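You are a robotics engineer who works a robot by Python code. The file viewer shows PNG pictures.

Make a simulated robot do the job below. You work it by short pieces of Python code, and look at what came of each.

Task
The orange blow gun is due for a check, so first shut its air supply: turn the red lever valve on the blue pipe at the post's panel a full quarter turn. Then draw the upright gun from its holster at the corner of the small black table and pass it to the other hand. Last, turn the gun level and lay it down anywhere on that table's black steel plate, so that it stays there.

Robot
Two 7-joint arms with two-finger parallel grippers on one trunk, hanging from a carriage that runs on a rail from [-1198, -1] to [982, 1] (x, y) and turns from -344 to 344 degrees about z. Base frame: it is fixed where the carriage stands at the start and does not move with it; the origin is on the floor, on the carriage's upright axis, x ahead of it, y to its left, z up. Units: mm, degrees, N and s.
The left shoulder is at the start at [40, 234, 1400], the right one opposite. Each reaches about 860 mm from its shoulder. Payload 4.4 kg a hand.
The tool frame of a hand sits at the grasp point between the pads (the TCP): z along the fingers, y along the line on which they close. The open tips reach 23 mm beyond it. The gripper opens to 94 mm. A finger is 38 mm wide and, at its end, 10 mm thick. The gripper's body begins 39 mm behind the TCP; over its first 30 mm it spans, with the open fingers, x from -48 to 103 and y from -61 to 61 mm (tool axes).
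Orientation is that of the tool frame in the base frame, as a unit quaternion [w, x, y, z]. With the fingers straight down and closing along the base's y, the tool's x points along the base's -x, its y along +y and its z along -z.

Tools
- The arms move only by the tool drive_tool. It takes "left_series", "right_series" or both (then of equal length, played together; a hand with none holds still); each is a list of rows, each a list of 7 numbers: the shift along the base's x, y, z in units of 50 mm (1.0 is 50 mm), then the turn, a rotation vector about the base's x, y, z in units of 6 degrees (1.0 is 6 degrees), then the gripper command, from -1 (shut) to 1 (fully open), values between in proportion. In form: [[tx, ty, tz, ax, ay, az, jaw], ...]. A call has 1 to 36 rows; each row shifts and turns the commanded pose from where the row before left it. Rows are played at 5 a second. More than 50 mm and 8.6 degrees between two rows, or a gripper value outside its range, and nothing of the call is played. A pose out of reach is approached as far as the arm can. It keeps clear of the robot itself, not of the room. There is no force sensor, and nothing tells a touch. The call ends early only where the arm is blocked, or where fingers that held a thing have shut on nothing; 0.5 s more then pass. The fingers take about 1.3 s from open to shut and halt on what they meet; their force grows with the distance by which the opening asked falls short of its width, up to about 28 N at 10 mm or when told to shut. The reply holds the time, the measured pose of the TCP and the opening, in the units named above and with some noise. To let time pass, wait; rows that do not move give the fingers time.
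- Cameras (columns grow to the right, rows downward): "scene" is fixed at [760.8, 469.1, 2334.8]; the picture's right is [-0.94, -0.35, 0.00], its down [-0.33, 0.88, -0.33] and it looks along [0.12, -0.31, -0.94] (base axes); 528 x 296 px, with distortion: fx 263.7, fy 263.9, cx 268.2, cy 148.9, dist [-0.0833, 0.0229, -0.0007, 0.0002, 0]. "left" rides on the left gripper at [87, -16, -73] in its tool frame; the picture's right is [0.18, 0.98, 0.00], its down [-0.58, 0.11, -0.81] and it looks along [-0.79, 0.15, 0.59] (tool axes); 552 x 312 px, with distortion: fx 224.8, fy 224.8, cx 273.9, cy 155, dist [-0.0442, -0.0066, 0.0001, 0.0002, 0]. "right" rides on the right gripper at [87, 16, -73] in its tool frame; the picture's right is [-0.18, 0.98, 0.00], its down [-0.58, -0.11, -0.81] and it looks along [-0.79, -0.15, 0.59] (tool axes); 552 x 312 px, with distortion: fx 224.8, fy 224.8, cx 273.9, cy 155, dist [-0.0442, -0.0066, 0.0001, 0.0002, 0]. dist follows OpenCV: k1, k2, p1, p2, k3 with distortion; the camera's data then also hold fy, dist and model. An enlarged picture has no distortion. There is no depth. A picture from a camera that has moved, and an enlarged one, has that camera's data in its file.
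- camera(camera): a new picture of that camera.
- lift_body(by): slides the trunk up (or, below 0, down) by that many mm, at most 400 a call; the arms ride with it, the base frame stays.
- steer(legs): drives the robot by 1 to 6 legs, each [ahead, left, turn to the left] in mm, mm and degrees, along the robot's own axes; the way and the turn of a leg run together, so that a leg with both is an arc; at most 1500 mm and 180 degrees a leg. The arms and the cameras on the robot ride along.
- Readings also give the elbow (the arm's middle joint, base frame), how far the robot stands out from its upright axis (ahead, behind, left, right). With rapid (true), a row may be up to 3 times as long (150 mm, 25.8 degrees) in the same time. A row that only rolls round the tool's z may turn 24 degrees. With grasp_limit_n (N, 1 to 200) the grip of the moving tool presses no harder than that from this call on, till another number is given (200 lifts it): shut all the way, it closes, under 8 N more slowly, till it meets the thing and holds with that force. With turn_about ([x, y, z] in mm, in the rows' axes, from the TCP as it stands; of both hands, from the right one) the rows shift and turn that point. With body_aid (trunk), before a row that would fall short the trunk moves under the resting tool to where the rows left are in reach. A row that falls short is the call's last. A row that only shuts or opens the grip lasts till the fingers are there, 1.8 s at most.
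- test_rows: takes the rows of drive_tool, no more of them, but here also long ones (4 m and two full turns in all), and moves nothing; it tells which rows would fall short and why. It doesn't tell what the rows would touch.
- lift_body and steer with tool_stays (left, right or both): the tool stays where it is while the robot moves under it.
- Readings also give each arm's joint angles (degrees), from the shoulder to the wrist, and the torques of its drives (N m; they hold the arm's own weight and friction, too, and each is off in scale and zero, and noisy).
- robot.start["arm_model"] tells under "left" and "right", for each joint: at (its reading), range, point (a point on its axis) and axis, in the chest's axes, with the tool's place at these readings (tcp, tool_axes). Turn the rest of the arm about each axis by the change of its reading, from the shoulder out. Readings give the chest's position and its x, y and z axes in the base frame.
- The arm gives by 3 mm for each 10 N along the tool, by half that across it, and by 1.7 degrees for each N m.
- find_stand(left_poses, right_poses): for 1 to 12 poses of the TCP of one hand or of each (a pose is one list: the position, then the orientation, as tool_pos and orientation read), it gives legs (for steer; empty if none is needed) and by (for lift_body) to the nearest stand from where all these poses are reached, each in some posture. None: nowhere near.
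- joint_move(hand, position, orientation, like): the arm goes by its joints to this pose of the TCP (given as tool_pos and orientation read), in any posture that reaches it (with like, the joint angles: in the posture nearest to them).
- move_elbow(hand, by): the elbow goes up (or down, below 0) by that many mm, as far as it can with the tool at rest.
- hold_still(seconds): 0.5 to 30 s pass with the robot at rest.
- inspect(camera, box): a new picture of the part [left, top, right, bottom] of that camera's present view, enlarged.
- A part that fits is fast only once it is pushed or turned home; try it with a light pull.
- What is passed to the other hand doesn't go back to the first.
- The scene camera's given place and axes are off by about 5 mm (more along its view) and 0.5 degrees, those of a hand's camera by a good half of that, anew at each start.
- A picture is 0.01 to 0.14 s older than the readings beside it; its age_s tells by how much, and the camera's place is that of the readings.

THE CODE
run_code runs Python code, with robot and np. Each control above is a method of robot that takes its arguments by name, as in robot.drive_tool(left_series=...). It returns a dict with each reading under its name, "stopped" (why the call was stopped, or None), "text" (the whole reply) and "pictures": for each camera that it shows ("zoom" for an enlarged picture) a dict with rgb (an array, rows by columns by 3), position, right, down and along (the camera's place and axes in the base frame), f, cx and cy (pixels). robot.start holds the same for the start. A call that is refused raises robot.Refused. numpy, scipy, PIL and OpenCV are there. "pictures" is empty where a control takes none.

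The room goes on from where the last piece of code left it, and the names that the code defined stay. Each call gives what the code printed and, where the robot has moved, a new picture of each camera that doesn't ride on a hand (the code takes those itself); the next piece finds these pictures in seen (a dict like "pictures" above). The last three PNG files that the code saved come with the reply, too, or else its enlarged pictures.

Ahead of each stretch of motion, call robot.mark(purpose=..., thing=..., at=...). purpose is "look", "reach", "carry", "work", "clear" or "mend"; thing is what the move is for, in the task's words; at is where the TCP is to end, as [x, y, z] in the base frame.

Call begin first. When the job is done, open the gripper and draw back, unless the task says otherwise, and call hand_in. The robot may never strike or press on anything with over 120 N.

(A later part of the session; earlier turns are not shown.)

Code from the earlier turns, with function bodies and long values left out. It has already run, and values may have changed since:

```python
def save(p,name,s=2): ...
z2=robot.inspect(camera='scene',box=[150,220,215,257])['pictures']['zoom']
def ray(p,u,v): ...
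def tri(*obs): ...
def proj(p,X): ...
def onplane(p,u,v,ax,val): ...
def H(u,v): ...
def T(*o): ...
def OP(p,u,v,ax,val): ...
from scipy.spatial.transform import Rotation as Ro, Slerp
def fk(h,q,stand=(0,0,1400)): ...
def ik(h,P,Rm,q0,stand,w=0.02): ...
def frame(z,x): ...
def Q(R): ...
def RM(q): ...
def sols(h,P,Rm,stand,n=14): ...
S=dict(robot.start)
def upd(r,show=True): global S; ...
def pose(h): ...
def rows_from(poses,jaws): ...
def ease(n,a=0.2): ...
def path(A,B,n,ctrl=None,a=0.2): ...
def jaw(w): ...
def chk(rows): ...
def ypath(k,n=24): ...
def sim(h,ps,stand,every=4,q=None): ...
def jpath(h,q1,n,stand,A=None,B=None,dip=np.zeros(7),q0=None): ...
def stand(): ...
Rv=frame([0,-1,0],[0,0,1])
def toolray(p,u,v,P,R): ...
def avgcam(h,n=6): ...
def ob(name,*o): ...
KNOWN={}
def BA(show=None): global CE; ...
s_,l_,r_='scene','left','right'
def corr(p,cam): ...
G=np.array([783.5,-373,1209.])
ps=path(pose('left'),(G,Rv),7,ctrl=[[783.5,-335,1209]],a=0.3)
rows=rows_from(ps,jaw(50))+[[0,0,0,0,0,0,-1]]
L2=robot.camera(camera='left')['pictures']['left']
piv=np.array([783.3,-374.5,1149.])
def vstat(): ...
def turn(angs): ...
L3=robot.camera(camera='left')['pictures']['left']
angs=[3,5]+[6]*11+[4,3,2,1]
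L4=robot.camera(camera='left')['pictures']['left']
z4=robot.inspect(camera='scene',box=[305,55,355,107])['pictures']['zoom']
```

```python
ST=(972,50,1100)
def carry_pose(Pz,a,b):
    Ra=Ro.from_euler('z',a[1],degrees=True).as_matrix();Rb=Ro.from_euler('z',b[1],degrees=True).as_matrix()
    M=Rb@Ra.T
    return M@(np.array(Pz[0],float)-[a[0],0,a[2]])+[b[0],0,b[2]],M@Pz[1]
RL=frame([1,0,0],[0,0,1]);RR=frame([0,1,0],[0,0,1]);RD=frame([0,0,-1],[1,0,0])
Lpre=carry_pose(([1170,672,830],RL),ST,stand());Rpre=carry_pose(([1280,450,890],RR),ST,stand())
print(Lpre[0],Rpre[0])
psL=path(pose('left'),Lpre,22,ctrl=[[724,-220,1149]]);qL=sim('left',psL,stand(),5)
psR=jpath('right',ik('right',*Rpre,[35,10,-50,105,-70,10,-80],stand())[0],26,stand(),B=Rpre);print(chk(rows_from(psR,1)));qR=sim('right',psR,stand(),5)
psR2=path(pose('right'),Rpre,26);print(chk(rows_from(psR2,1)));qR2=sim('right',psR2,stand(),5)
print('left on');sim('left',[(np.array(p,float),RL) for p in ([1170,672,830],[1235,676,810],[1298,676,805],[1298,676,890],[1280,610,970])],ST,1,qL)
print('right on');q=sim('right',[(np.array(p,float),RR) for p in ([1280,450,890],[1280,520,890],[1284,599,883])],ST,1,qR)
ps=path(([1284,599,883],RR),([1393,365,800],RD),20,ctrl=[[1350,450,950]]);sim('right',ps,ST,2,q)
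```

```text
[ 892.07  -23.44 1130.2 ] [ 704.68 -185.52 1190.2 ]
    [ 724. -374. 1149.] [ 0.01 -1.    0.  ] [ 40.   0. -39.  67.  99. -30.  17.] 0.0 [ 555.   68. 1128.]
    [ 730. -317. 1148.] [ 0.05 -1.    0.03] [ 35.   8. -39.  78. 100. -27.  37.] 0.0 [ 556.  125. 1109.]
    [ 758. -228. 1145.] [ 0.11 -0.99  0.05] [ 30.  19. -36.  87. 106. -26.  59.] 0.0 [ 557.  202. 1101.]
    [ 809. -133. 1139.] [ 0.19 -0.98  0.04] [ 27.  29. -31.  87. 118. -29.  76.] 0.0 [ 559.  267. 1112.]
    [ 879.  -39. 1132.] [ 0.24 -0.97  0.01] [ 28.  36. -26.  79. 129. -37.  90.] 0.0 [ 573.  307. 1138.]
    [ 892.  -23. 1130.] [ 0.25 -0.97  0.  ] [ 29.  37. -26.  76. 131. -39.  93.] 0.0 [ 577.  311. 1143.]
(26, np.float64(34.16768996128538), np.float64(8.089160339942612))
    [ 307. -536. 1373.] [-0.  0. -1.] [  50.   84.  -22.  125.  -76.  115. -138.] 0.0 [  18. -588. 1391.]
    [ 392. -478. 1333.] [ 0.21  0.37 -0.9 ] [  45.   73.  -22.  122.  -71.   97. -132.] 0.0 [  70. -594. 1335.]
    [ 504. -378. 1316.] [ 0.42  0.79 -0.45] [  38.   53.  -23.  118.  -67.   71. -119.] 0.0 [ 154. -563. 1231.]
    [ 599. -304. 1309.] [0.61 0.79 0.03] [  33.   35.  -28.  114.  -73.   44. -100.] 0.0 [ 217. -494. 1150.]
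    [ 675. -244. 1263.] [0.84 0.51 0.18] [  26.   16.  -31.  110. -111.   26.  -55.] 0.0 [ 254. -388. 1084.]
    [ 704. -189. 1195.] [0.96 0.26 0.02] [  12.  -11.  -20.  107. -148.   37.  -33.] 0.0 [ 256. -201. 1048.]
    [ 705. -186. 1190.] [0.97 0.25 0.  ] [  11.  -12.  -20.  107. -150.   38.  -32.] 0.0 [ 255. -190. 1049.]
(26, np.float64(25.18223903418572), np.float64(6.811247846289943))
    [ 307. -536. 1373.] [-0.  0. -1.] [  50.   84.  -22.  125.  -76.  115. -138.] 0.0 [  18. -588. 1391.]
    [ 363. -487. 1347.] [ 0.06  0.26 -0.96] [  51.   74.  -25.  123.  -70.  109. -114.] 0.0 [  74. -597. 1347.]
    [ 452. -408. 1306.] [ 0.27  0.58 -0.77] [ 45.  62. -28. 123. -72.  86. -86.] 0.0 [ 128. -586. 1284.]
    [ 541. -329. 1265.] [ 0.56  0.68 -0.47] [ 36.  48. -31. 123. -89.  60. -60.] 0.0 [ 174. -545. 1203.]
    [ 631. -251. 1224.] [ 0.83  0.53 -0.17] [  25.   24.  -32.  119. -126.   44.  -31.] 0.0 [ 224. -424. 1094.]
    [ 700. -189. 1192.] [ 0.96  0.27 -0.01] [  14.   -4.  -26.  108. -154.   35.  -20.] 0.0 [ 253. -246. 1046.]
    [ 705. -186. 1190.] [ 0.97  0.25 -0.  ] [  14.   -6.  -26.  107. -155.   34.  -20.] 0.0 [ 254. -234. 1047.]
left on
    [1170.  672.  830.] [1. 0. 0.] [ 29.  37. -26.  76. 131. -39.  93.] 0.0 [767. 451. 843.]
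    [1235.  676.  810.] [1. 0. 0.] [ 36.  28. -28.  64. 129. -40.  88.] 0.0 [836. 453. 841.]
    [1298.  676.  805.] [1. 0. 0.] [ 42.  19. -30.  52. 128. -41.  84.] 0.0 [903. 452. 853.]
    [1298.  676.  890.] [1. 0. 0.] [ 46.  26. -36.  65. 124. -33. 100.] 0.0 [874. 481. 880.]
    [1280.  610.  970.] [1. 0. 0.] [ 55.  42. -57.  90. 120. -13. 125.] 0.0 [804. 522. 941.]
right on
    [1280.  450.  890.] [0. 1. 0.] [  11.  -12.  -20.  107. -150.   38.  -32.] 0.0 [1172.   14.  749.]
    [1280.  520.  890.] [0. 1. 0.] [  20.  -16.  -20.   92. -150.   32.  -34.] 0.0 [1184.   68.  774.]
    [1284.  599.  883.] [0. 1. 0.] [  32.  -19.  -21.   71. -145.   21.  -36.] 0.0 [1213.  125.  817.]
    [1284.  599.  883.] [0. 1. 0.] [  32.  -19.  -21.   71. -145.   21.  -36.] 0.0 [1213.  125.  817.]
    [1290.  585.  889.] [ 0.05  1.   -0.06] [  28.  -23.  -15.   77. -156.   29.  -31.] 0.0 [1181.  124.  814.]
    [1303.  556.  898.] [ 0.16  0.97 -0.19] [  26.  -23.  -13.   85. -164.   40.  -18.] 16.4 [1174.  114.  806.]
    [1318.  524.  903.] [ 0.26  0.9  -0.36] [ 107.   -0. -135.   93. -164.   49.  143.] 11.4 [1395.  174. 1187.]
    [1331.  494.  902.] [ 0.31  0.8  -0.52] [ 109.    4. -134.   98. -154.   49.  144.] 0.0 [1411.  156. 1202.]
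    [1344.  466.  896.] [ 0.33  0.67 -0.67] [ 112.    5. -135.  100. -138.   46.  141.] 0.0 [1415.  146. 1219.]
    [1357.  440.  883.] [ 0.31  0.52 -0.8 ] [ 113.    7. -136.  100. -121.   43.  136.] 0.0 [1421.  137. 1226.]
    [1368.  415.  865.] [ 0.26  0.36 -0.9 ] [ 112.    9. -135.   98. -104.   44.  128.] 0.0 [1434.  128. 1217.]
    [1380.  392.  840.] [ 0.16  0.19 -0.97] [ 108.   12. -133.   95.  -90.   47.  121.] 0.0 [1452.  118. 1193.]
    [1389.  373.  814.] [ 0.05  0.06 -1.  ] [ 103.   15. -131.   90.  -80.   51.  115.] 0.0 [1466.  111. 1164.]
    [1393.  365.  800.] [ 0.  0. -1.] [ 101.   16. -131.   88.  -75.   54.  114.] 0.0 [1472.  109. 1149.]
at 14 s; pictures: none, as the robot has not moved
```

```python
for g in ([35,10,-50,105,-10,-25,-120],[50,20,-70,105,-10,-35,-110],[65,28,-85,105,0,-35,-100]):
    q,e=ik('right',*Rpre,g,stand());print(q.round(0),e,fk('right',q,stand())[2][3].round(0))
qRp=ik('right',*Rpre,[45,18,-62,105,-10,-30,-110],stand())[0];print(qRp)
psR=jpath('right',qRp,30,stand(),B=Rpre);print(chk(rows_from(psR,1)));qR=sim('right',psR,stand(),3)
print('right on');q=sim('right',[(np.array(p,float),RR) for p in ([1280,450,890],[1280,520,890],[1284,599,883])],ST,1,qRp)
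ps=path(([1284,599,883],RR),([1393,365,800],RD),20,ctrl=[[1350,450,950]]);sim('right',ps,ST,2,q)
```

```text
[  35.   18.  -57.  107.  -14.  -30. -129.] 0.0019787186050566983 [ 288. -408. 1111.]
[  43.   22.  -68.  107.  -23.  -33. -111.] 0.004473033817519186 [ 306. -441. 1147.]
[ 51.  25. -78. 107. -30. -37. -97.] 0.010236950136074086 [ 325. -465. 1185.]
[  40.51   21.22  -64.52  106.57  -21.11  -31.96 -115.98]
(30, np.float64(29.306317060702764), np.float64(7.197333991468527))
    [ 307. -536. 1373.] [-0.  0. -1.] [  50.   84.  -22.  125.  -76.  115. -138.] 0.0 [  18. -588. 1391.]
    [ 336. -518. 1357.] [ 0.08  0.13 -0.99] [  48.   81.  -22.  124.  -74.  109. -137.] 0.0 [  34. -592. 1374.]
    [ 395. -472. 1332.] [ 0.21  0.41 -0.89] [  44.   72.  -22.  122.  -69.   96. -134.] 0.0 [  73. -594. 1331.]
    [ 454. -417. 1321.] [ 0.33  0.68 -0.66] [  40.   62.  -22.  120.  -66.   82. -129.] 0.0 [ 117. -583. 1275.]
    [ 507. -368. 1320.] [ 0.42  0.83 -0.37] [  37.   51.  -22.  118.  -64.   69. -123.] 0.0 [ 159. -557. 1221.]
    [ 557. -330. 1321.] [ 0.51  0.86 -0.07] [  34.   41.  -24.  116.  -65.   55. -115.] 0.0 [ 193. -521. 1174.]
    [ 604. -299. 1314.] [0.63 0.77 0.15] [  31.   32.  -27.  114.  -69.   39. -105.] 0.0 [ 219. -482. 1138.]
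    [ 647. -272. 1293.] [0.75 0.61 0.25] [ 31.  27. -35. 112. -80.  22. -86.] 0.0 [ 238. -456. 1122.]
    [ 682. -240. 1255.] [0.87 0.44 0.21] [  23.   11.  -28.  109. -118.   25.  -51.] 0.0 [ 254. -354. 1069.]
    [ 701. -204. 1212.] [0.95 0.3  0.08] [  14.   -6.  -21.  107. -141.   34.  -37.] 0.0 [ 257. -235. 1048.]
    [ 705. -186. 1190.] [ 0.97  0.25 -0.  ] [  11.  -13.  -19.  107. -150.   38.  -33.] 0.0 [ 255. -187. 1049.]
right on
    [1280.  450.  890.] [0. 1. 0.] [  41.   21.  -65.  107.  -21.  -32. -116.] 0.0 [1418.   -4.  836.]
    [1280.  520.  890.] [0. 1. 0.] [  45.   13.  -64.   92.  -21.  -27. -115.] 0.0 [1395.   55.  848.]
    [1284.  599.  883.] [0. 1. 0.] [  49.    1.  -61.   71.  -24.  -17. -114.] 0.0 [1352.  118.  867.]
    [1284.  599.  883.] [0. 1. 0.] [  49.    1.  -61.   71.  -24.  -17. -114.] 0.0 [1352.  118.  867.]
    [1290.  585.  889.] [ 0.05  1.   -0.06] [  51.    4.  -64.   76.  -17.  -25. -114.] 0.0 [1369.  110.  872.]
    [1303.  556.  898.] [ 0.16  0.97 -0.19] [  51.    8.  -64.   86.   -6.  -41. -115.] 0.0 [1389.   96.  877.]
    [1318.  524.  903.] [ 0.26  0.9  -0.36] [  51.   10.  -61.   93.    2.  -58. -114.] 0.0 [1398.   87.  877.]
    [1331.  494.  902.] [ 0.31  0.8  -0.52] [  51.   11.  -58.   98.    8.  -72. -111.] 0.0 [1402.   82.  877.]
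    [1344.  466.  896.] [ 0.33  0.67 -0.67] [  50.   11.  -54.  100.   14.  -84. -108.] 0.0 [1402.   79.  874.]
    [1357.  440.  883.] [ 0.31  0.52 -0.8 ] [  49.   10.  -50.  100.   19.  -95. -103.] 0.0 [1400.   77.  870.]
    [1368.  415.  865.] [ 0.26  0.36 -0.9 ] [  47.   10.  -46.   98.   24. -104.  -99.] 0.0 [1396.   73.  863.]
    [1380.  392.  840.] [ 0.16  0.19 -0.97] [  45.   10.  -42.   95.   29. -110.  -95.] 0.0 [1390.   69.  854.]
    [1389.  373.  814.] [ 0.05  0.06 -1.  ] [  43.    9.  -38.   90.   32. -115.  -91.] 0.0 [1383.   64.  845.]
    [1393.  365.  800.] [ 0.  0. -1.] [  44.   10.  -39.   88.   37. -115.  -87.] 0.0 [1390.   59.  847.]
at 14 s; pictures: none, as the robot has not moved
```

```python
ST=(972,45,1140)
Lpre=carry_pose(([1175,672,830],RL),ST,stand());Rpre=carry_pose(([1280,450,890],RR),ST,stand())
print(Lpre[0],Rpre[0])
psL=path(pose('left'),Lpre,18,ctrl=[[724,-220,1149]])
# keep the orientation until the fingers are off the lever
A=pose('left');sl=Slerp([0,1],Ro.from_matrix([A[1],Lpre[1]]));e=np.r_[np.zeros(4),ease(14)]
psL=[(p,sl(s).as_matrix()) for (p,_),s in zip(psL,e)];print(psL[4][0])
rows=[[0,0,0,0,0,0,jaw(56)]]+rows_from(psL,jaw(56));print(chk(rows))
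t=robot.test_rows(left_series=rows)['text'];print(t)
if t.startswith('every'):
    robot.mark(purpose='clear',thing='red lever valve',at=Lpre[0].round().tolist())
    r=upd(robot.drive_tool(left_series=rows))
    z5=robot.inspect(camera='scene',box=[305,45,355,102])['pictures']['zoom'];save(z5,'b.png')
    L5=robot.camera(camera='left')['pictures']['left'];save(L5,'a.png')
```

```text
[ 893.12   32.96 1090.2 ] [ 718.9  -140.12 1150.2 ]
[ 729.2  -316.75 1147.19]
(19, np.float64(36.86338758810292), np.float64(7.625209482430353))
every row is in reach
t: 19.3
left_tool_pos: [894.3, 35.4, 1087.3]
left_orientation: [0.402, 0.569, -0.417, 0.583]
left_width: 55.8
left_joint angles: [21.8, 38.7, -21.0, 73.7, 137.8, -39.8, 81.8]
left_joint torques: [15.75, 10.58, 6.9, 5.82, 0.53, 0.01, -0.1]
left_elbow: [554.8, 337.3, 1131.3]
right_tool_pos: [306.4, -536.3, 1372.6]
right_orientation: [-0.001, 0.223, 0.975, 0.001]
right_width: 94.0
right_joint angles: [50.0, 84.1, -22.0, 124.6, -76.4, 115.2, -138.7]
right_joint torques: [8.77, 10.59, 7.09, -0.95, -0.01, 0.16, 0.06]
right_elbow: [17.4, -586.7, 1388.7]
left joints allow a turn about the tool's z of: [260.0, -100.0]
trunk travel left (down, up): [-537.0, 233.0]
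robot x, y, heading: [191.9, 1.3, -25.5]
stands out: [660.0, 94.0, 538.0, 680.0]
chest position: [195.0, 1.0, 1400.0]
chest axes: [[0.9008, -0.4343, -0.0001], [0.4343, 0.9008, -0.0001], [0.0001, 0.0001, 1.0]]
at 19 s; pictures: scene, b.png, a.png
```

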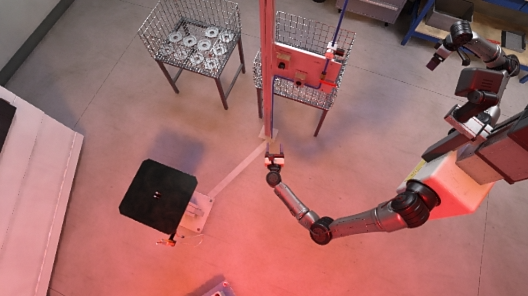

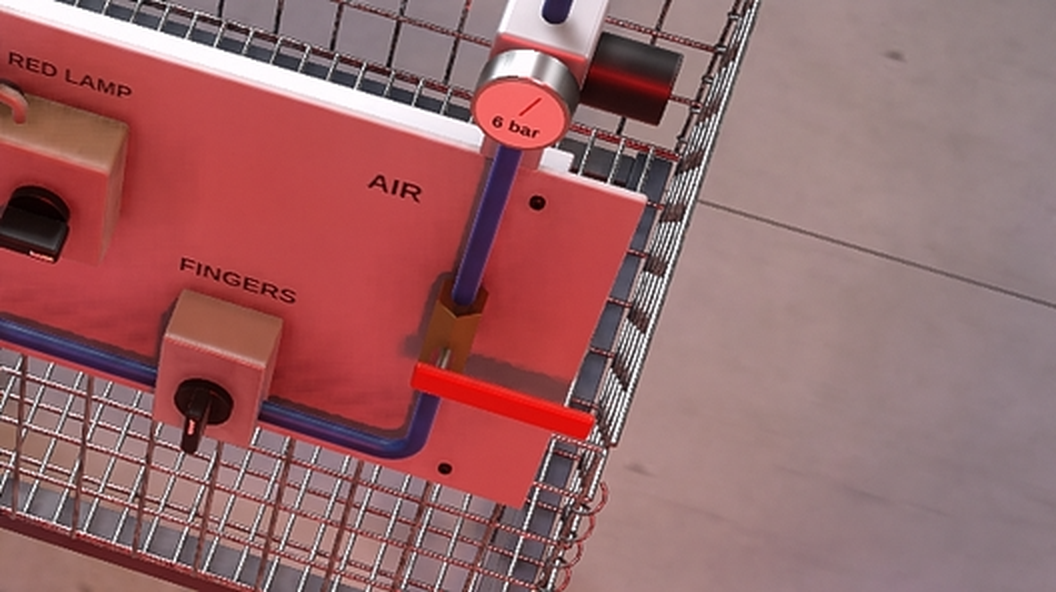

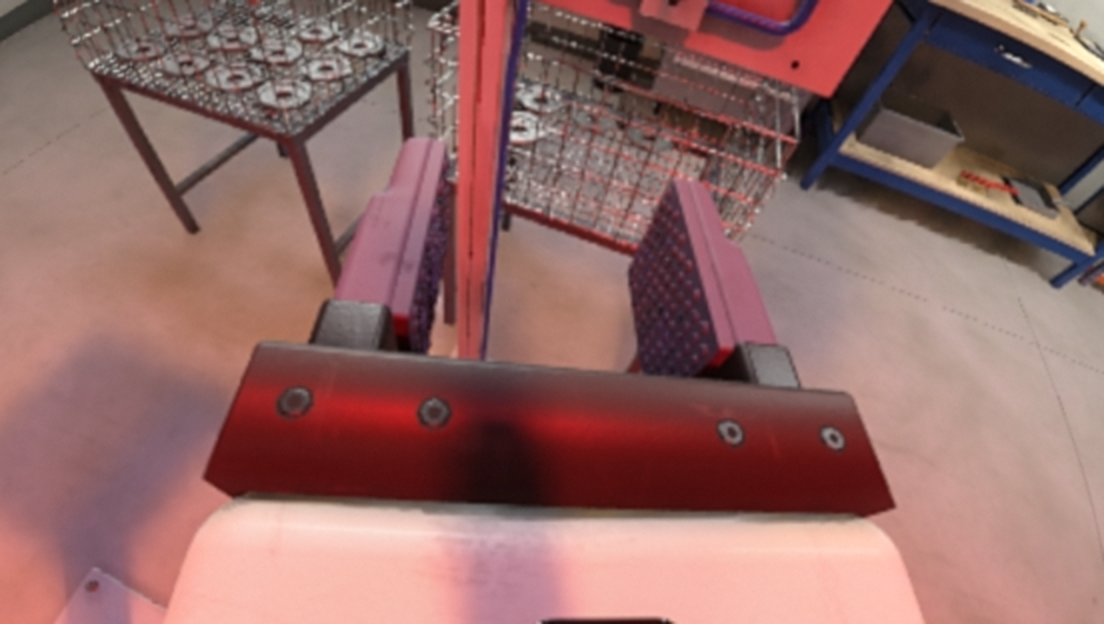

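```python
a=OP(corr(z5,s_),416,386,1,-380);b=OP(corr(z5,s_),584,438,1,-380);print(a,b,np.degrees(np.arctan2(a[0]-b[0],b[2]-a[2])))
qRp=ik('right',*Rpre,[42,22,-66,102,-20,-35,-112],stand())[0];print(qRp)
q0=np.array(S['right_joint angles'])
for s in np.linspace(0,1,6):
    p,R,pts=fk('right',q0+(qRp-q0)*s,stand());print(p.round(0),pts[3].round(0),pts[5].round(0))
robot.mark(purpose='reach',thing='orange blow gun',at=[1284,599,883])
r=upd(robot.joint_move(hand='right',position=Rpre[0].tolist(),orientation=Q(Rpre[1]),like=qRp.round(1).tolist()))
```

```text
[ 791.4 -380.  1143.9] [ 700.3 -380.  1143.9] 90.0
[  38.97   15.71  -67.06   98.34  -27.54  -24.83 -112.29]
[ 307. -539. 1373.] [  19. -588. 1390.] [ 308. -539. 1535.]
[ 427. -456. 1316.] [  88. -595. 1325.] [ 387. -542. 1447.]
[ 527. -369. 1296.] [ 155. -577. 1262.] [ 460. -505. 1355.]
[ 614. -298. 1277.] [ 217. -536. 1204.] [ 520. -429. 1268.]
[ 685. -228. 1228.] [ 271. -475. 1156.] [ 556. -321. 1197.]
[ 719. -140. 1150.] [ 313. -399. 1121.] [ 566. -194. 1150.]
t: 23.3
left_tool_pos: [894.4, 35.1, 1087.3]
left_orientation: [0.401, 0.569, -0.418, 0.584]
left_width: 55.8
left_joint angles: [21.7, 38.7, -21.1, 73.9, 137.7, -39.6, 81.8]
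left_joint torques: [16.17, 10.83, 7.17, 5.36, 0.62, -0.1, -0.09]
left_elbow: [555.0, 339.9, 1133.2]
right_tool_pos: [718.8, -139.1, 1149.5]
right_orientation: [-0.119, 0.698, 0.119, 0.696]
right_width: 94.0
right_joint angles: [51.3, 18.7, -82.9, 98.4, -38.1, -32.6, -88.5]
right_joint torques: [18.66, -1.88, 7.64, 5.38, -0.41, 0.12, 0.04]
right_elbow: [345.5, -432.3, 1172.7]
trunk travel left (down, up): [-537.0, 233.0]
robot x, y, heading: [191.9, 1.3, -25.5]
stands out: [660.0, 94.0, 538.0, 388.0]
chest position: [192.9, -0.0, 1399.4]
chest axes: [[0.9008, -0.4343, 0.0002], [0.4343, 0.9008, -0.0001], [-0.0001, 0.0002, 1.0]]
at 23 s; pictures: scene
```

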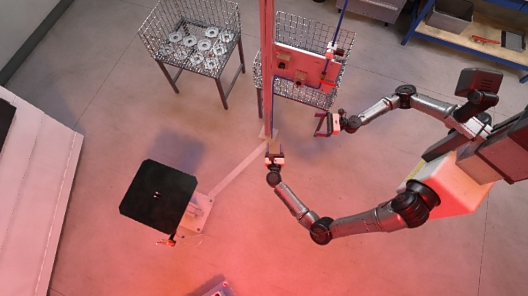

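```python
def leg(h0,dx,dth):
    th=np.radians(dth);V=np.array([[np.sin(th),-(1-np.cos(th))],[1-np.cos(th),np.sin(th)]])/th
    c,s=np.cos(np.radians(h0)),np.sin(np.radians(h0))
    a=np.linalg.solve(np.array([[c,-s],[s,c]])@V,[dx,0]);return [float(a[0]),float(a[1]),float(dth)]
legs=[leg(-25.7,20,50),leg(24.3,755,20.7)];print(legs)
robot.mark(purpose='reach',thing='orange blow gun',at=[1298,676,805])
r=upd(robot.steer(legs=legs))
if r['stopped'] is None and np.linalg.norm(pose('left')[0][:2]-[1175,672])<35:
    r=upd(robot.lift_body(by=-260))
    L6=robot.camera(camera='left')['pictures']['left'];save(L6,'a.png')
    R6=robot.camera(camera='right')['pictures']['right'];save(R6,'b.png')
```

```text
[[20.64746315376227, 0.25226890150902703, 50.0], [624.4843517661865, -431.6076962133863, 20.7]]
t: 29.8
left_tool_pos: [1132.3, 680.8, 1085.8]
left_orientation: [-0.023, 0.706, 0.002, 0.708]
left_width: 55.8
left_joint angles: [21.7, 38.7, -21.1, 73.9, 137.7, -39.7, 81.8]
left_joint torques: [15.5, 11.36, 7.02, 5.85, 0.68, -0.02, -0.07]
left_elbow: [744.7, 441.4, 1130.9]
right_tool_pos: [1249.0, 462.6, 1151.0]
right_orientation: [-0.509, 0.491, 0.51, 0.49]
right_width: 94.0
right_joint angles: [51.3, 18.7, -82.9, 98.4, -38.0, -32.5, -88.6]
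right_joint torques: [18.08, -2.03, 7.98, 5.19, -0.53, -0.01, 0.02]
right_elbow: [1422.2, 21.3, 1172.9]
trunk travel left (down, up): [-536.0, 234.0]
robot x, y, heading: [957.4, -0.8, 47.0]
stands out: [660.0, 94.0, 538.0, 389.0]
chest position: [958.7, 0.1, 1399.1]
chest axes: [[0.6808, 0.7324, -0.0004], [-0.7324, 0.6808, -0.0001], [0.0002, 0.0003, 1.0]]
at 30 s; pictures: scene
```

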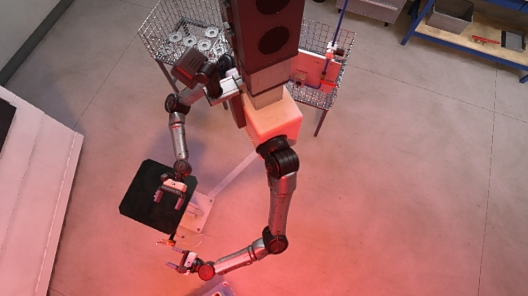

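```python
def zoom(cam,X,hw,hh=None):
    p=robot.camera(camera=cam)['pictures'][cam];c=proj(p,X);hh=hh or hw*0.565;Hh,W=p['rgb'].shape[:2]
    box=[max(0,c[0]-hw),max(0,c[1]-hh),min(W,c[0]+hw),min(Hh,c[1]+hh)]
    return robot.inspect(camera=cam,box=[float(b) for b in box])['pictures']['zoom']
L6=robot.camera(camera='left')['pictures']['left']
R6=robot.camera(camera='right')['pictures']['right']
L6z=zoom('left',[1305,676,780],70);R6z=zoom('right',[1305,676,780],70)
save(L6z,'a.png');save(R6z,'b.png');save(R6,'c.png')
r=upd(robot.lift_body(by=-270))
```

```text
t: 33.5
left_tool_pos: [1132.7, 681.6, 817.4]
left_orientation: [-0.024, 0.706, 0.002, 0.708]
left_width: 55.8
left_joint angles: [21.8, 38.9, -21.1, 74.0, 137.8, -39.6, 81.9]
left_joint torques: [16.09, 10.85, 7.3, 5.23, 0.7, -0.18, -0.11]
left_elbow: [744.2, 445.1, 863.9]
right_tool_pos: [1249.7, 463.5, 879.3]
right_orientation: [-0.509, 0.491, 0.51, 0.49]
right_width: 94.0
right_joint angles: [51.5, 18.7, -83.1, 98.5, -38.0, -32.7, -88.5]
right_joint torques: [17.91, -1.6, 7.75, 4.87, -0.59, 0.16, 0.12]
right_elbow: [1421.7, 17.6, 905.6]
trunk travel left (down, up): [-266.0, 504.0]
robot x, y, heading: [957.7, -0.7, 47.0]
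stands out: [660.0, 94.0, 539.0, 388.0]
chest position: [960.0, 1.9, 1128.5]
chest axes: [[0.6808, 0.7325, 0.0], [-0.7325, 0.6808, 0.0], [0.0, 0.0, 1.0]]
at 34 s; pictures: scene, a.png, b.png, c.png
```

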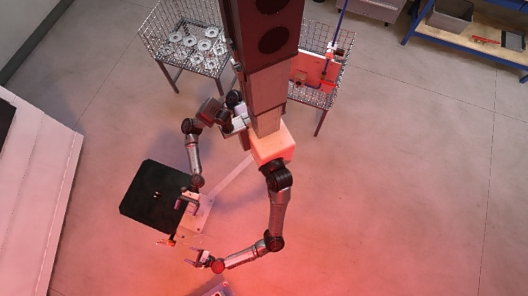

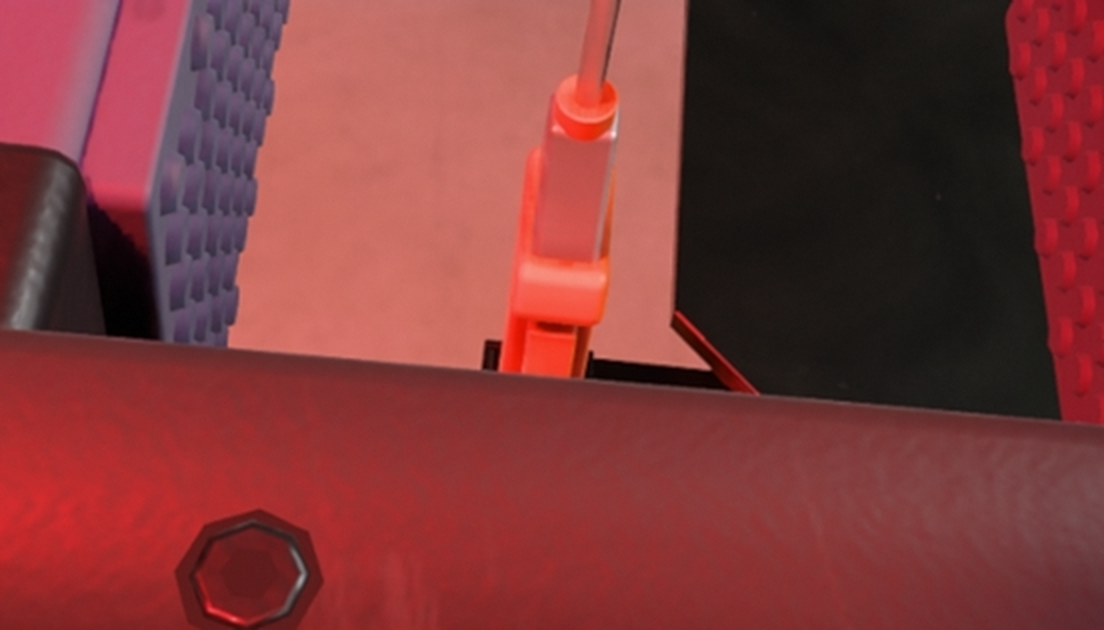

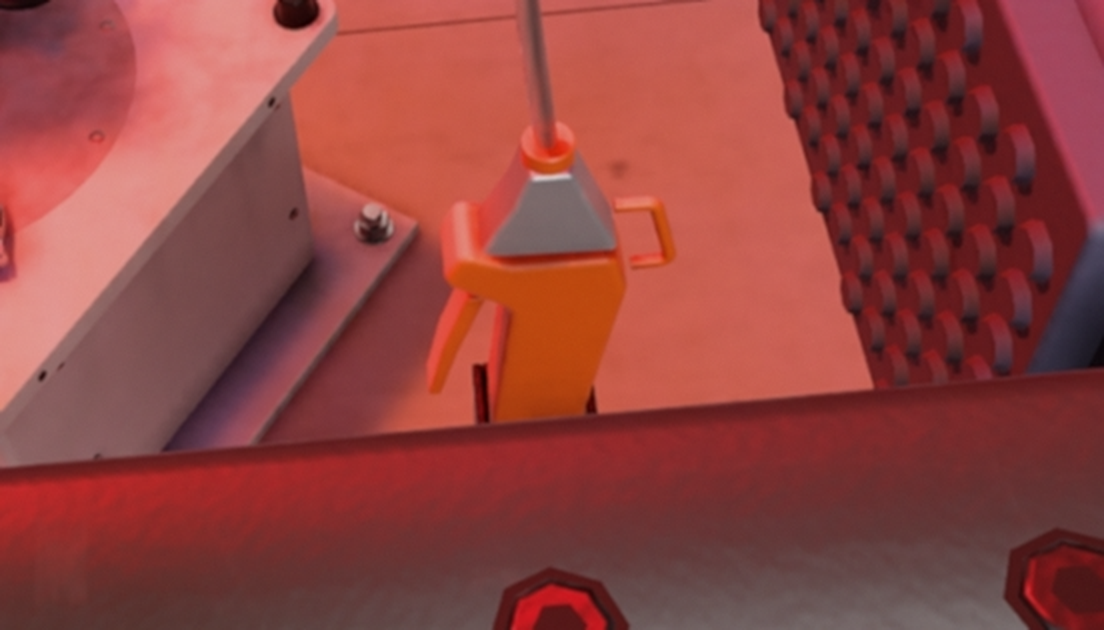

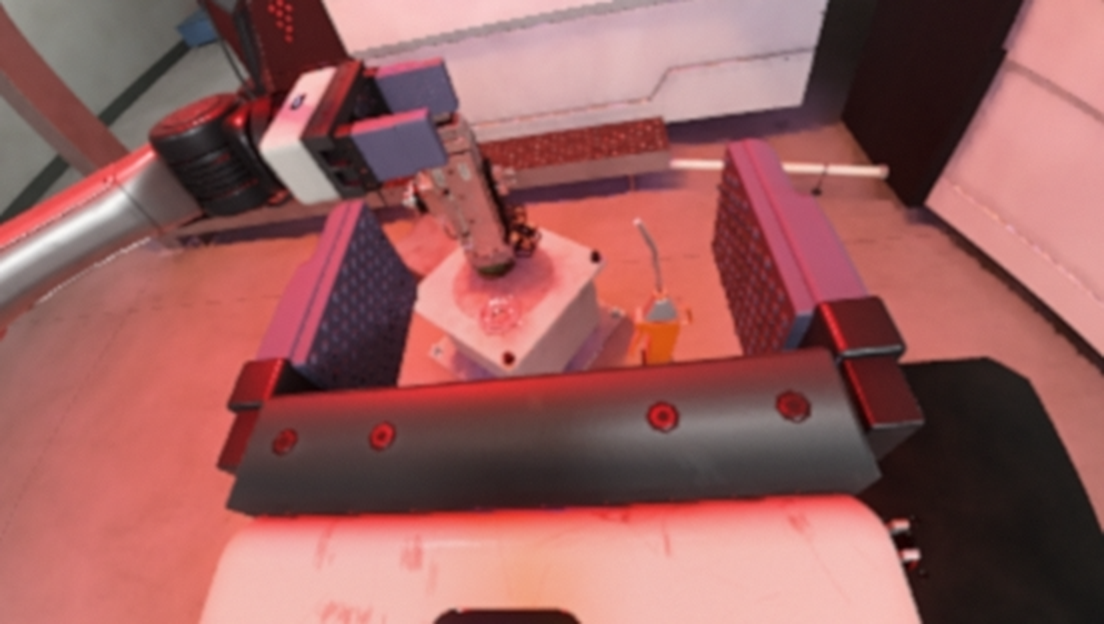

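```python
L7=robot.camera(camera='left')['pictures']['left']
R7=robot.camera(camera='right')['pictures']['right']
R7z=zoom('right',[1305,676,765],85)
PL7=pose('left');PR7=pose('right')
save(L7,'a.png');save(R7,'b.png');save(R7z,'c.png')
```

```text
at 34 s; pictures: a.png, b.png, c.png
```

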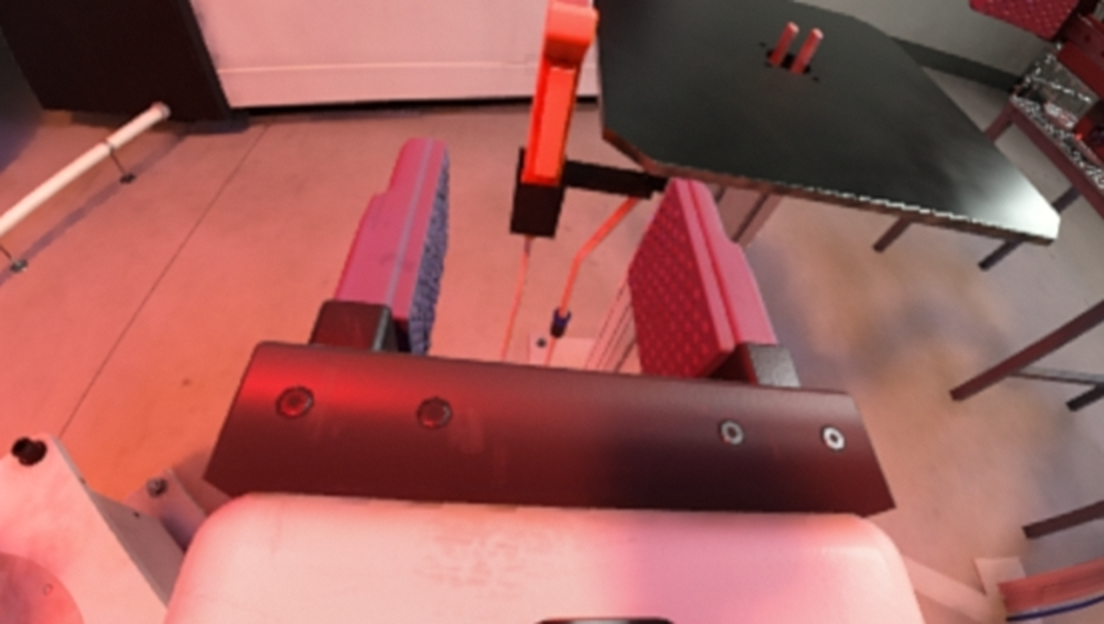

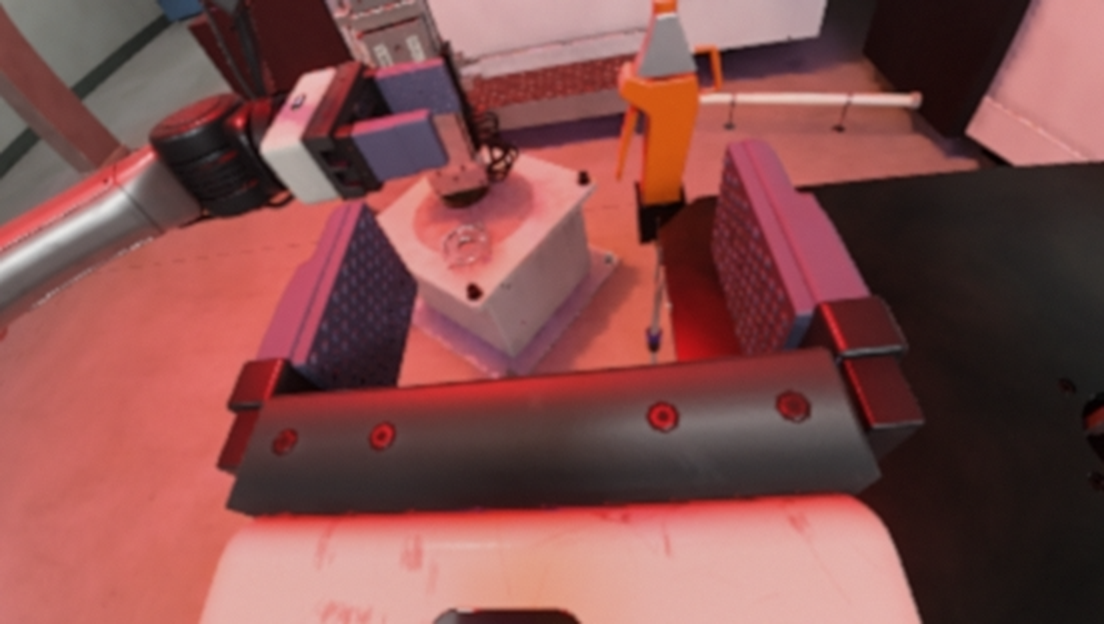

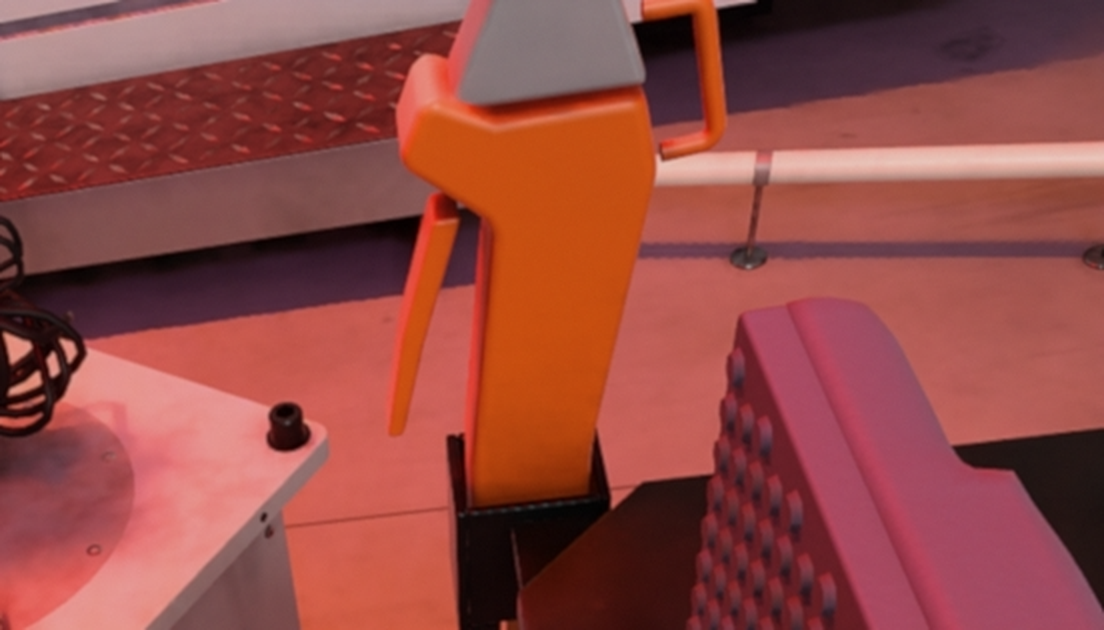

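```python
L7z=robot.inspect(camera='left',box=[215,0,380,125])['pictures']['zoom'];save(L7z,'a.png')
R7f=robot.inspect(camera='right',box=[140,20,260,115])['pictures']['zoom'];save(R7f,'b.png')
z7=robot.inspect(camera='scene',box=[150,222,205,268])['pictures']['zoom'];save(z7,'c.png')
```

```text
at 34 s; pictures: a.png, b.png, c.png
```

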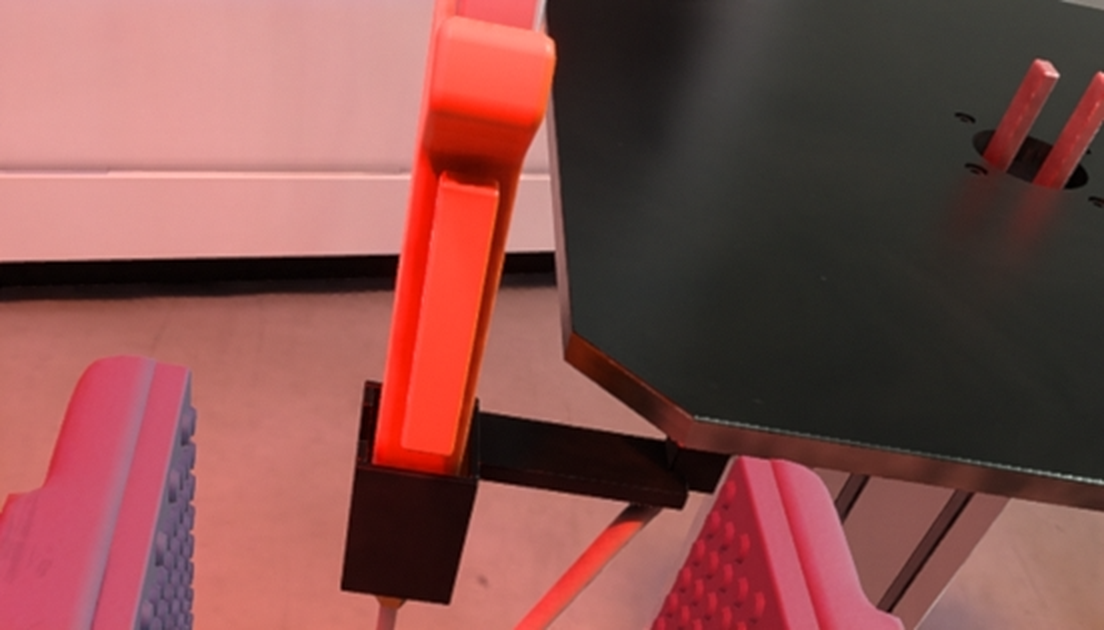

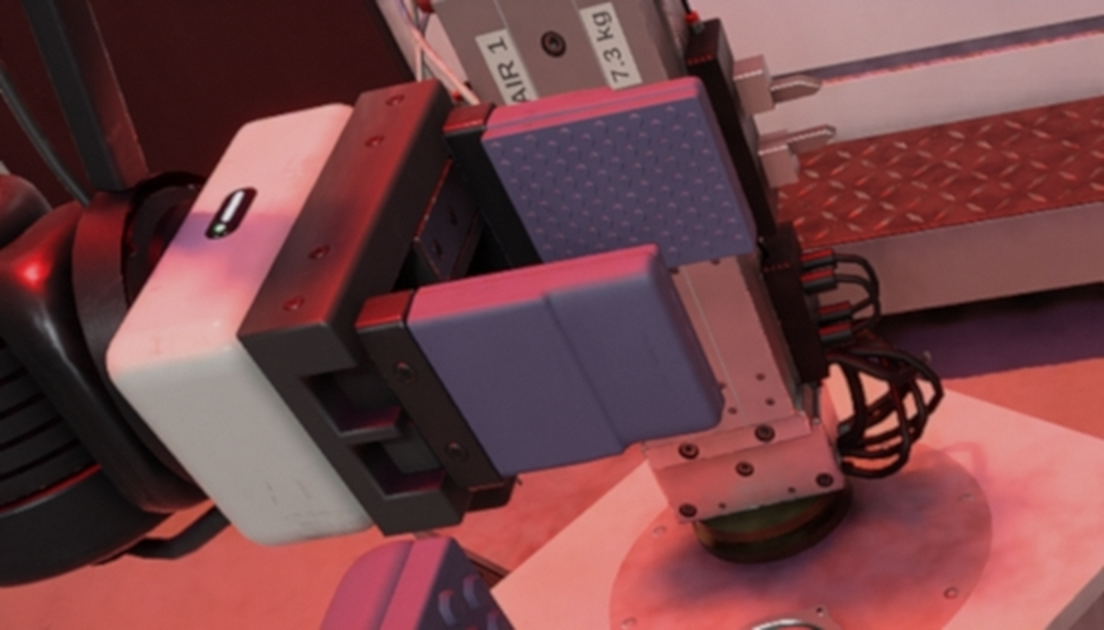

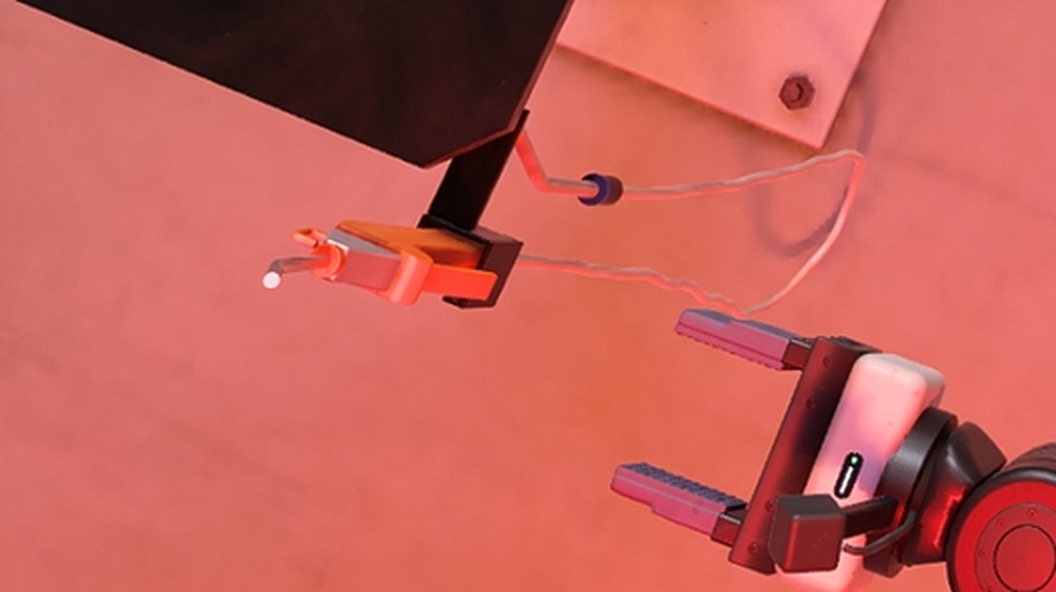

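```python
ob('table c1',(l_,L7z,573,333),(r_,R7z,642,484),(l_,L6z,678,312))
ob('table c2',(l_,L7z,694,417),(r_,R7z,521,591))
ob('g trig-',(l_,L7z,451,455),(r_,R7z,391,435),(r_,R6z,432,392),(s_,z2,409,372))
ob('g trig+',(l_,L7z,403,448),(s_,z2,398,404))
ob('g hol ft-',(l_,L7z,477,479),(r_,R7z,457,514),(s_,z2,403,333))
ob('g hol ft+',(l_,L7z,356,467),(r_,R7z,447,436))
ob('g hol bt-',(l_,L7z,479,398),(r_,R7z,609,499),(s_,z2,319,297))
ob('g hol fb-',(l_,L7z,449,604),(s_,z2,442,333),(r_,R7,640,243))
ob('g nb',(l_,L6z,589,99),(r_,R6z,546,145))
ob('gun tip',(r_,R6,638,221))
ob('g coupler',(l_,L7,562,313),(r_,R7,654,333),(s_,z2,527,266))
P,R=PL7
ob('f3',(l_,L7z,191,369),(r_,R7f,698,96),(s_,z7,620,465));KNOWN['f3']=(P+R@[19,-28.9,23],1.0)
ob('f4',(l_,L7z,738,456),(r_,R7f,655,243),(s_,z7,675,331));KNOWN['f4']=(P+R@[19,28.9,23],1.0)
P,R=PR7
ob('f5',(r_,R7z,741,312));KNOWN['f5']=(P+R@[19,48,23],1.0)
ob('f6',(r_,R7f,452,536));KNOWN['f6']=(P+R@[19,-48,23],1.0)
X=BA(('g','table','f'))
print({k:v[0] for k,v in KNOWN.items()})
yc=(X['g hol ft-'][1]+X['g hol ft+'][1])/2;print(yc)
cR=corr(R7z,r_);cL=corr(L7z,l_)
for n,u,v in [('front bot',475,503),('back bot',589,492),('back 2',596,440),('front2',481,400),('back3',622,310),('front top',493,222),('back top',656,165),('top back',641,92),('top dip',497,127),('guard top',425,110),('guard low',410,165)]:
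    print(n,OP(cR,u,v,1,yc-10.5))
for n,u,v,x in [('g+',428,95,1277),('g-',547,100,1277),('h+',375,455,1291),('h-',461,470,1291)]: print(n,OP(cL,u,v,0,x))
for u,v in [(1058,222),(1052,237),(860,22),(829,11)]: print(OP(corr(L7,l_),u,v,2,X['table c1'][2]))
```

```text
{'scene': array([-0.18, -0.66,  0.9 ,  0.2 , -0.18,  0.05]), 'left': array([-0.8 ,  0.62,  0.56, -0.44,  0.22,  0.22]), 'right': array([ 0.02, -0.95, -2.98, -0.06, -0.12, -0.01])} cost 17.873513038644102
f1 [ 802.2 -323.6 1228.7]
f2 [ 750.4 -323.4 1228.3]
f3 [1155.   710.3  836.7]
f4 [1156.7  652.   835.4]
f5 [1296.8  488.4  898.3]
f6 [1200.1  484.3  898.3]
g coupler [1294.6  637.3  583. ]
g hol bt- [1321.1  660.5  726.6]
g hol fb- [1283.8  661.3  684.8]
g hol ft+ [1284.2  692.1  726.2]
g hol ft- [1284.6  660.8  727.4]
g nb [1304.3  675.3  865.6]
g trig+ [1268.5  681.9  745.9]
g trig- [1269.6  670.7  745.5]
gun tip [1283.7  677.4  966.4]
table c1 [1323.8  639.   749. ]
table c2 [1294.2  609.4  749. ]
{'f1': array([ 801.48, -323.59, 1228.59]), 'f2': array([ 750.28, -323.54, 1228.33]), 'f3': array([1154.58,  710.72,  837.37]), 'f4': array([1156.7 ,  652.99,  835.57]), 'f5': array([1296.79,  488.34,  898.25]), 'f6': array([1200.86,  484.7 ,  898.26])}
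676.4724271014594
front bot [1289.2  666.   725.2]
back bot [1317.   666.   724.6]
back 2 [1317.8  666.   740.5]
front2 [1290.9  666.   756.3]
back3 [1321.5  666.   775.4]
front top [1293.8  666.   800.7]
back top [1325.8  666.   807.8]
top back [1321.7  666.   823.1]
top dip [1294.6  666.   820.7]
guard top [1280.8  666.   826.4]
guard low [1277.4  666.   815.8]
g+ [1277.   687.2  817.7]
g- [1277.   665.4  820.5]
h+ [1291.   687.6  725.6]
h- [1291.   664.8  724.9]
[1316.8  272.8  749. ]
[1294.8  298.1  749. ]
[1672.2  296.3  749. ]
[1684.2  335.2  749. ]
at 34 s; pictures: none, as the robot has not moved
```

```python
G=np.array([1302,676.3,803.])
ps=path(pose('left'),(G,RL),11,ctrl=[[1210,676.3,803]],a=0.3)
rows=rows_from(ps,jaw(56))
t=robot.test_rows(left_series=rows)['text'];print(t)
if t.startswith('every'):
    robot.mark(purpose='reach',thing='orange blow gun',at=G.tolist())
    r=upd(robot.drive_tool(left_series=rows+[[0,0,0,0,0,0,-1]]))
    L8=robot.camera(camera='left')['pictures']['left'];save(L8,'a.png')
    R8z=zoom('right',[1295,676,765],85);save(R8z,'b.png')
    PL8=pose('left')
```

```text
every row is in reach
t: 37.0
left_tool_pos: [1304.8, 674.1, 802.8]
left_orientation: [-0.001, 0.707, 0.0, 0.707]
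left_width: 21.8
left_joint angles: [41.5, 18.4, -27.4, 46.0, 131.1, -42.2, 77.0]
left_joint torques: [21.95, 3.99, 4.31, 5.98, 0.64, -0.29, -0.12]
left_elbow: [914.4, 448.1, 878.2]
right_tool_pos: [1250.1, 463.6, 878.8]
right_orientation: [-0.509, 0.49, 0.51, 0.49]
right_width: 94.0
right_joint angles: [51.4, 18.7, -83.0, 98.4, -38.1, -32.5, -88.4]
right_joint torques: [18.14, -1.75, 8.12, 5.02, -0.53, 0.08, 0.08]
right_elbow: [1421.7, 17.6, 905.6]
left joints allow a turn about the tool's z of: [250.0, -100.0]
trunk travel left (down, up): [-266.0, 504.0]
robot x, y, heading: [957.7, -0.7, 47.0]
stands out: [759.0, 94.0, 413.0, 388.0]
chest position: [960.0, 2.1, 1128.8]
chest axes: [[0.6808, 0.7325, 0.0001], [-0.7325, 0.6808, 0.0001], [0.0, -0.0001, 1.0]]
at 37 s; pictures: scene, a.png, b.png
```

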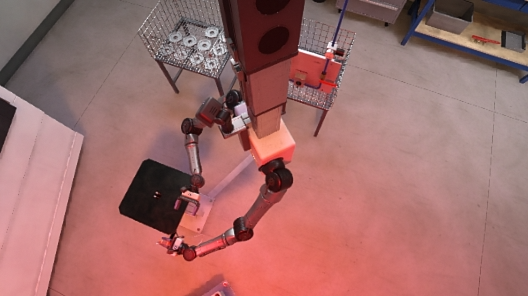

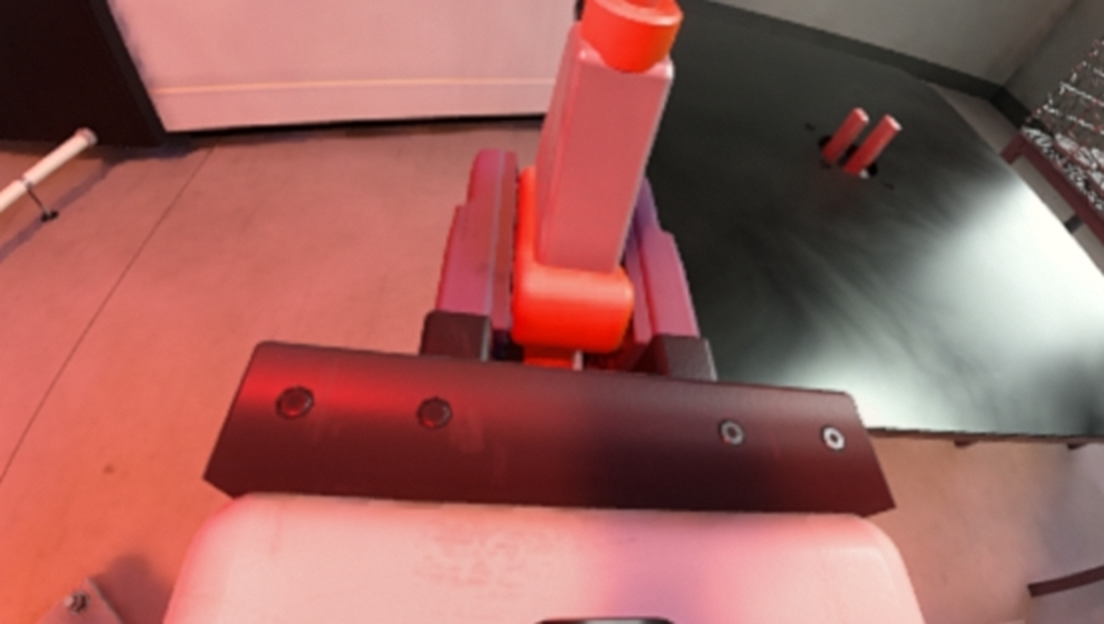

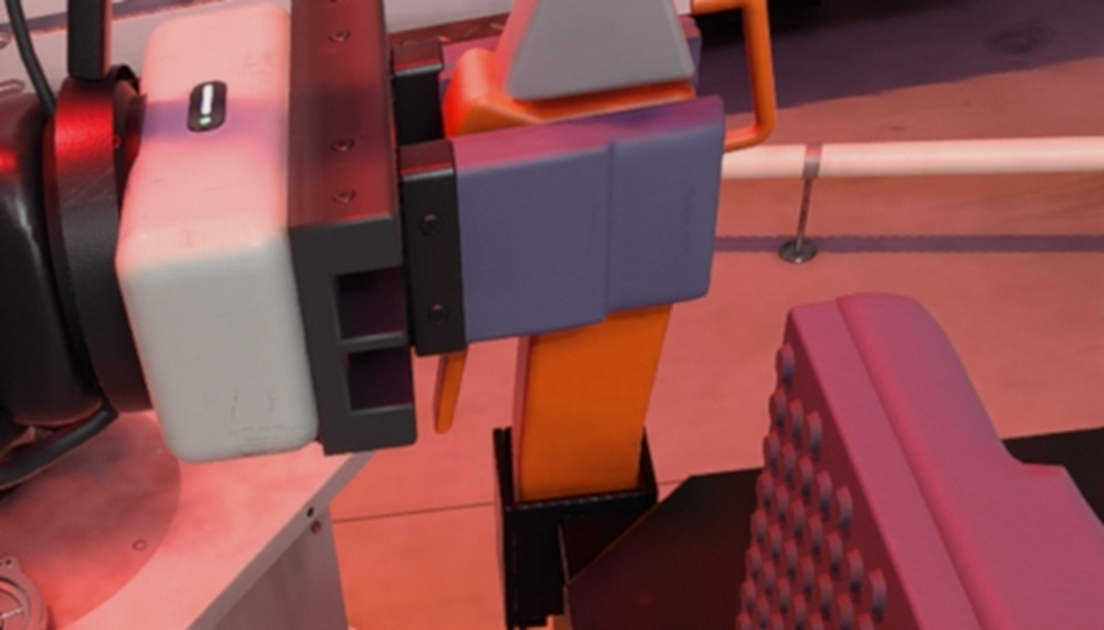

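```python
A=pose('left');HL=np.array([1282,630,962.])
from scipy.interpolate import interp1d
def poly(pts,n,a=0.2):
    pts=np.array(pts,float);s=np.r_[0,np.cumsum(np.linalg.norm(np.diff(pts,axis=0),axis=1))]
    return interp1d(s/s[-1],pts,axis=0)(ease(n,a))
def bez(P,n=20):
    out=[]
    for s in np.linspace(0,1,n):
        q=[np.array(p,float) for p in P]
        while len(q)>1: q=[(1-s)*q[i]+s*q[i+1] for i in range(len(q)-1)]
        out.append(q[0])
    return out
pts=poly([A[0]]+bez([A[0]+[0,0,85],A[0]+[0,0,150],HL]),18,0.35)
psL=[(p,A[1]) for p in pts]
B=pose('right');psR=[B]*8+path(B,([1280.5,550,880],RR),10,ctrl=[[1278,500,880]],a=0.35)
rl=rows_from(psL,-1.);rr=rows_from(psR,np.r_[np.ones(8),np.linspace(1,jaw(58),10)]);print(chk(rl),chk(rr))
t=robot.test_rows(left_series=rl,right_series=rr)['text'];print(t)
if t.startswith('every'):
    robot.mark(purpose='carry',thing='orange blow gun',at=HL.tolist())
    r=upd(robot.drive_tool(left_series=rl,right_series=rr))
    R9=robot.camera(camera='right')['pictures']['right'];save(R9,'a.png')
    R9z=zoom('right',[1280,620,880],110);save(R9z,'b.png')
    z9=zoom('scene',[1280,630,800],45);save(z9,'c.png')
    PL9=pose('left');PR9=pose('right')
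```

```text
(18, np.float64(13.615239271138762), np.float64(0.0)) (18, np.float64(12.589097346251975), np.float64(0.2993856440625884))
every row is in reach
t: 41.0
left_tool_pos: [1278.9, 630.8, 959.7]
left_orientation: [-0.001, 0.706, 0.0, 0.708]
left_width: 21.8
left_joint angles: [46.0, 39.0, -45.6, 84.6, 122.1, -18.8, 114.9]
left_joint torques: [20.88, 5.15, 9.52, 4.29, 0.44, 0.45, -0.09]
left_elbow: [813.7, 509.4, 934.8]
right_tool_pos: [1278.8, 548.8, 880.5]
right_orientation: [-0.501, 0.499, 0.501, 0.499]
right_width: 58.2
right_joint angles: [54.1, 8.5, -78.3, 77.8, -41.7, -23.2, -83.6]
right_joint torques: [21.04, -3.85, 7.8, 4.71, -0.44, 0.03, 0.1]
right_elbow: [1387.4, 79.0, 911.3]
left joints allow a turn about the tool's z of: [300.0, -90.0]
right joints allow a turn about the tool's z of: [210.0, -150.0]
trunk travel left (down, up): [-266.0, 504.0]
robot x, y, heading: [957.7, -0.7, 47.0]
stands out: [711.0, 94.0, 537.0, 332.0]
chest position: [959.8, 1.9, 1128.8]
chest axes: [[0.6808, 0.7325, -0.0001], [-0.7325, 0.6808, 0.0001], [0.0002, 0.0001, 1.0]]
at 41 s; pictures: scene, a.png, b.png, c.png
```

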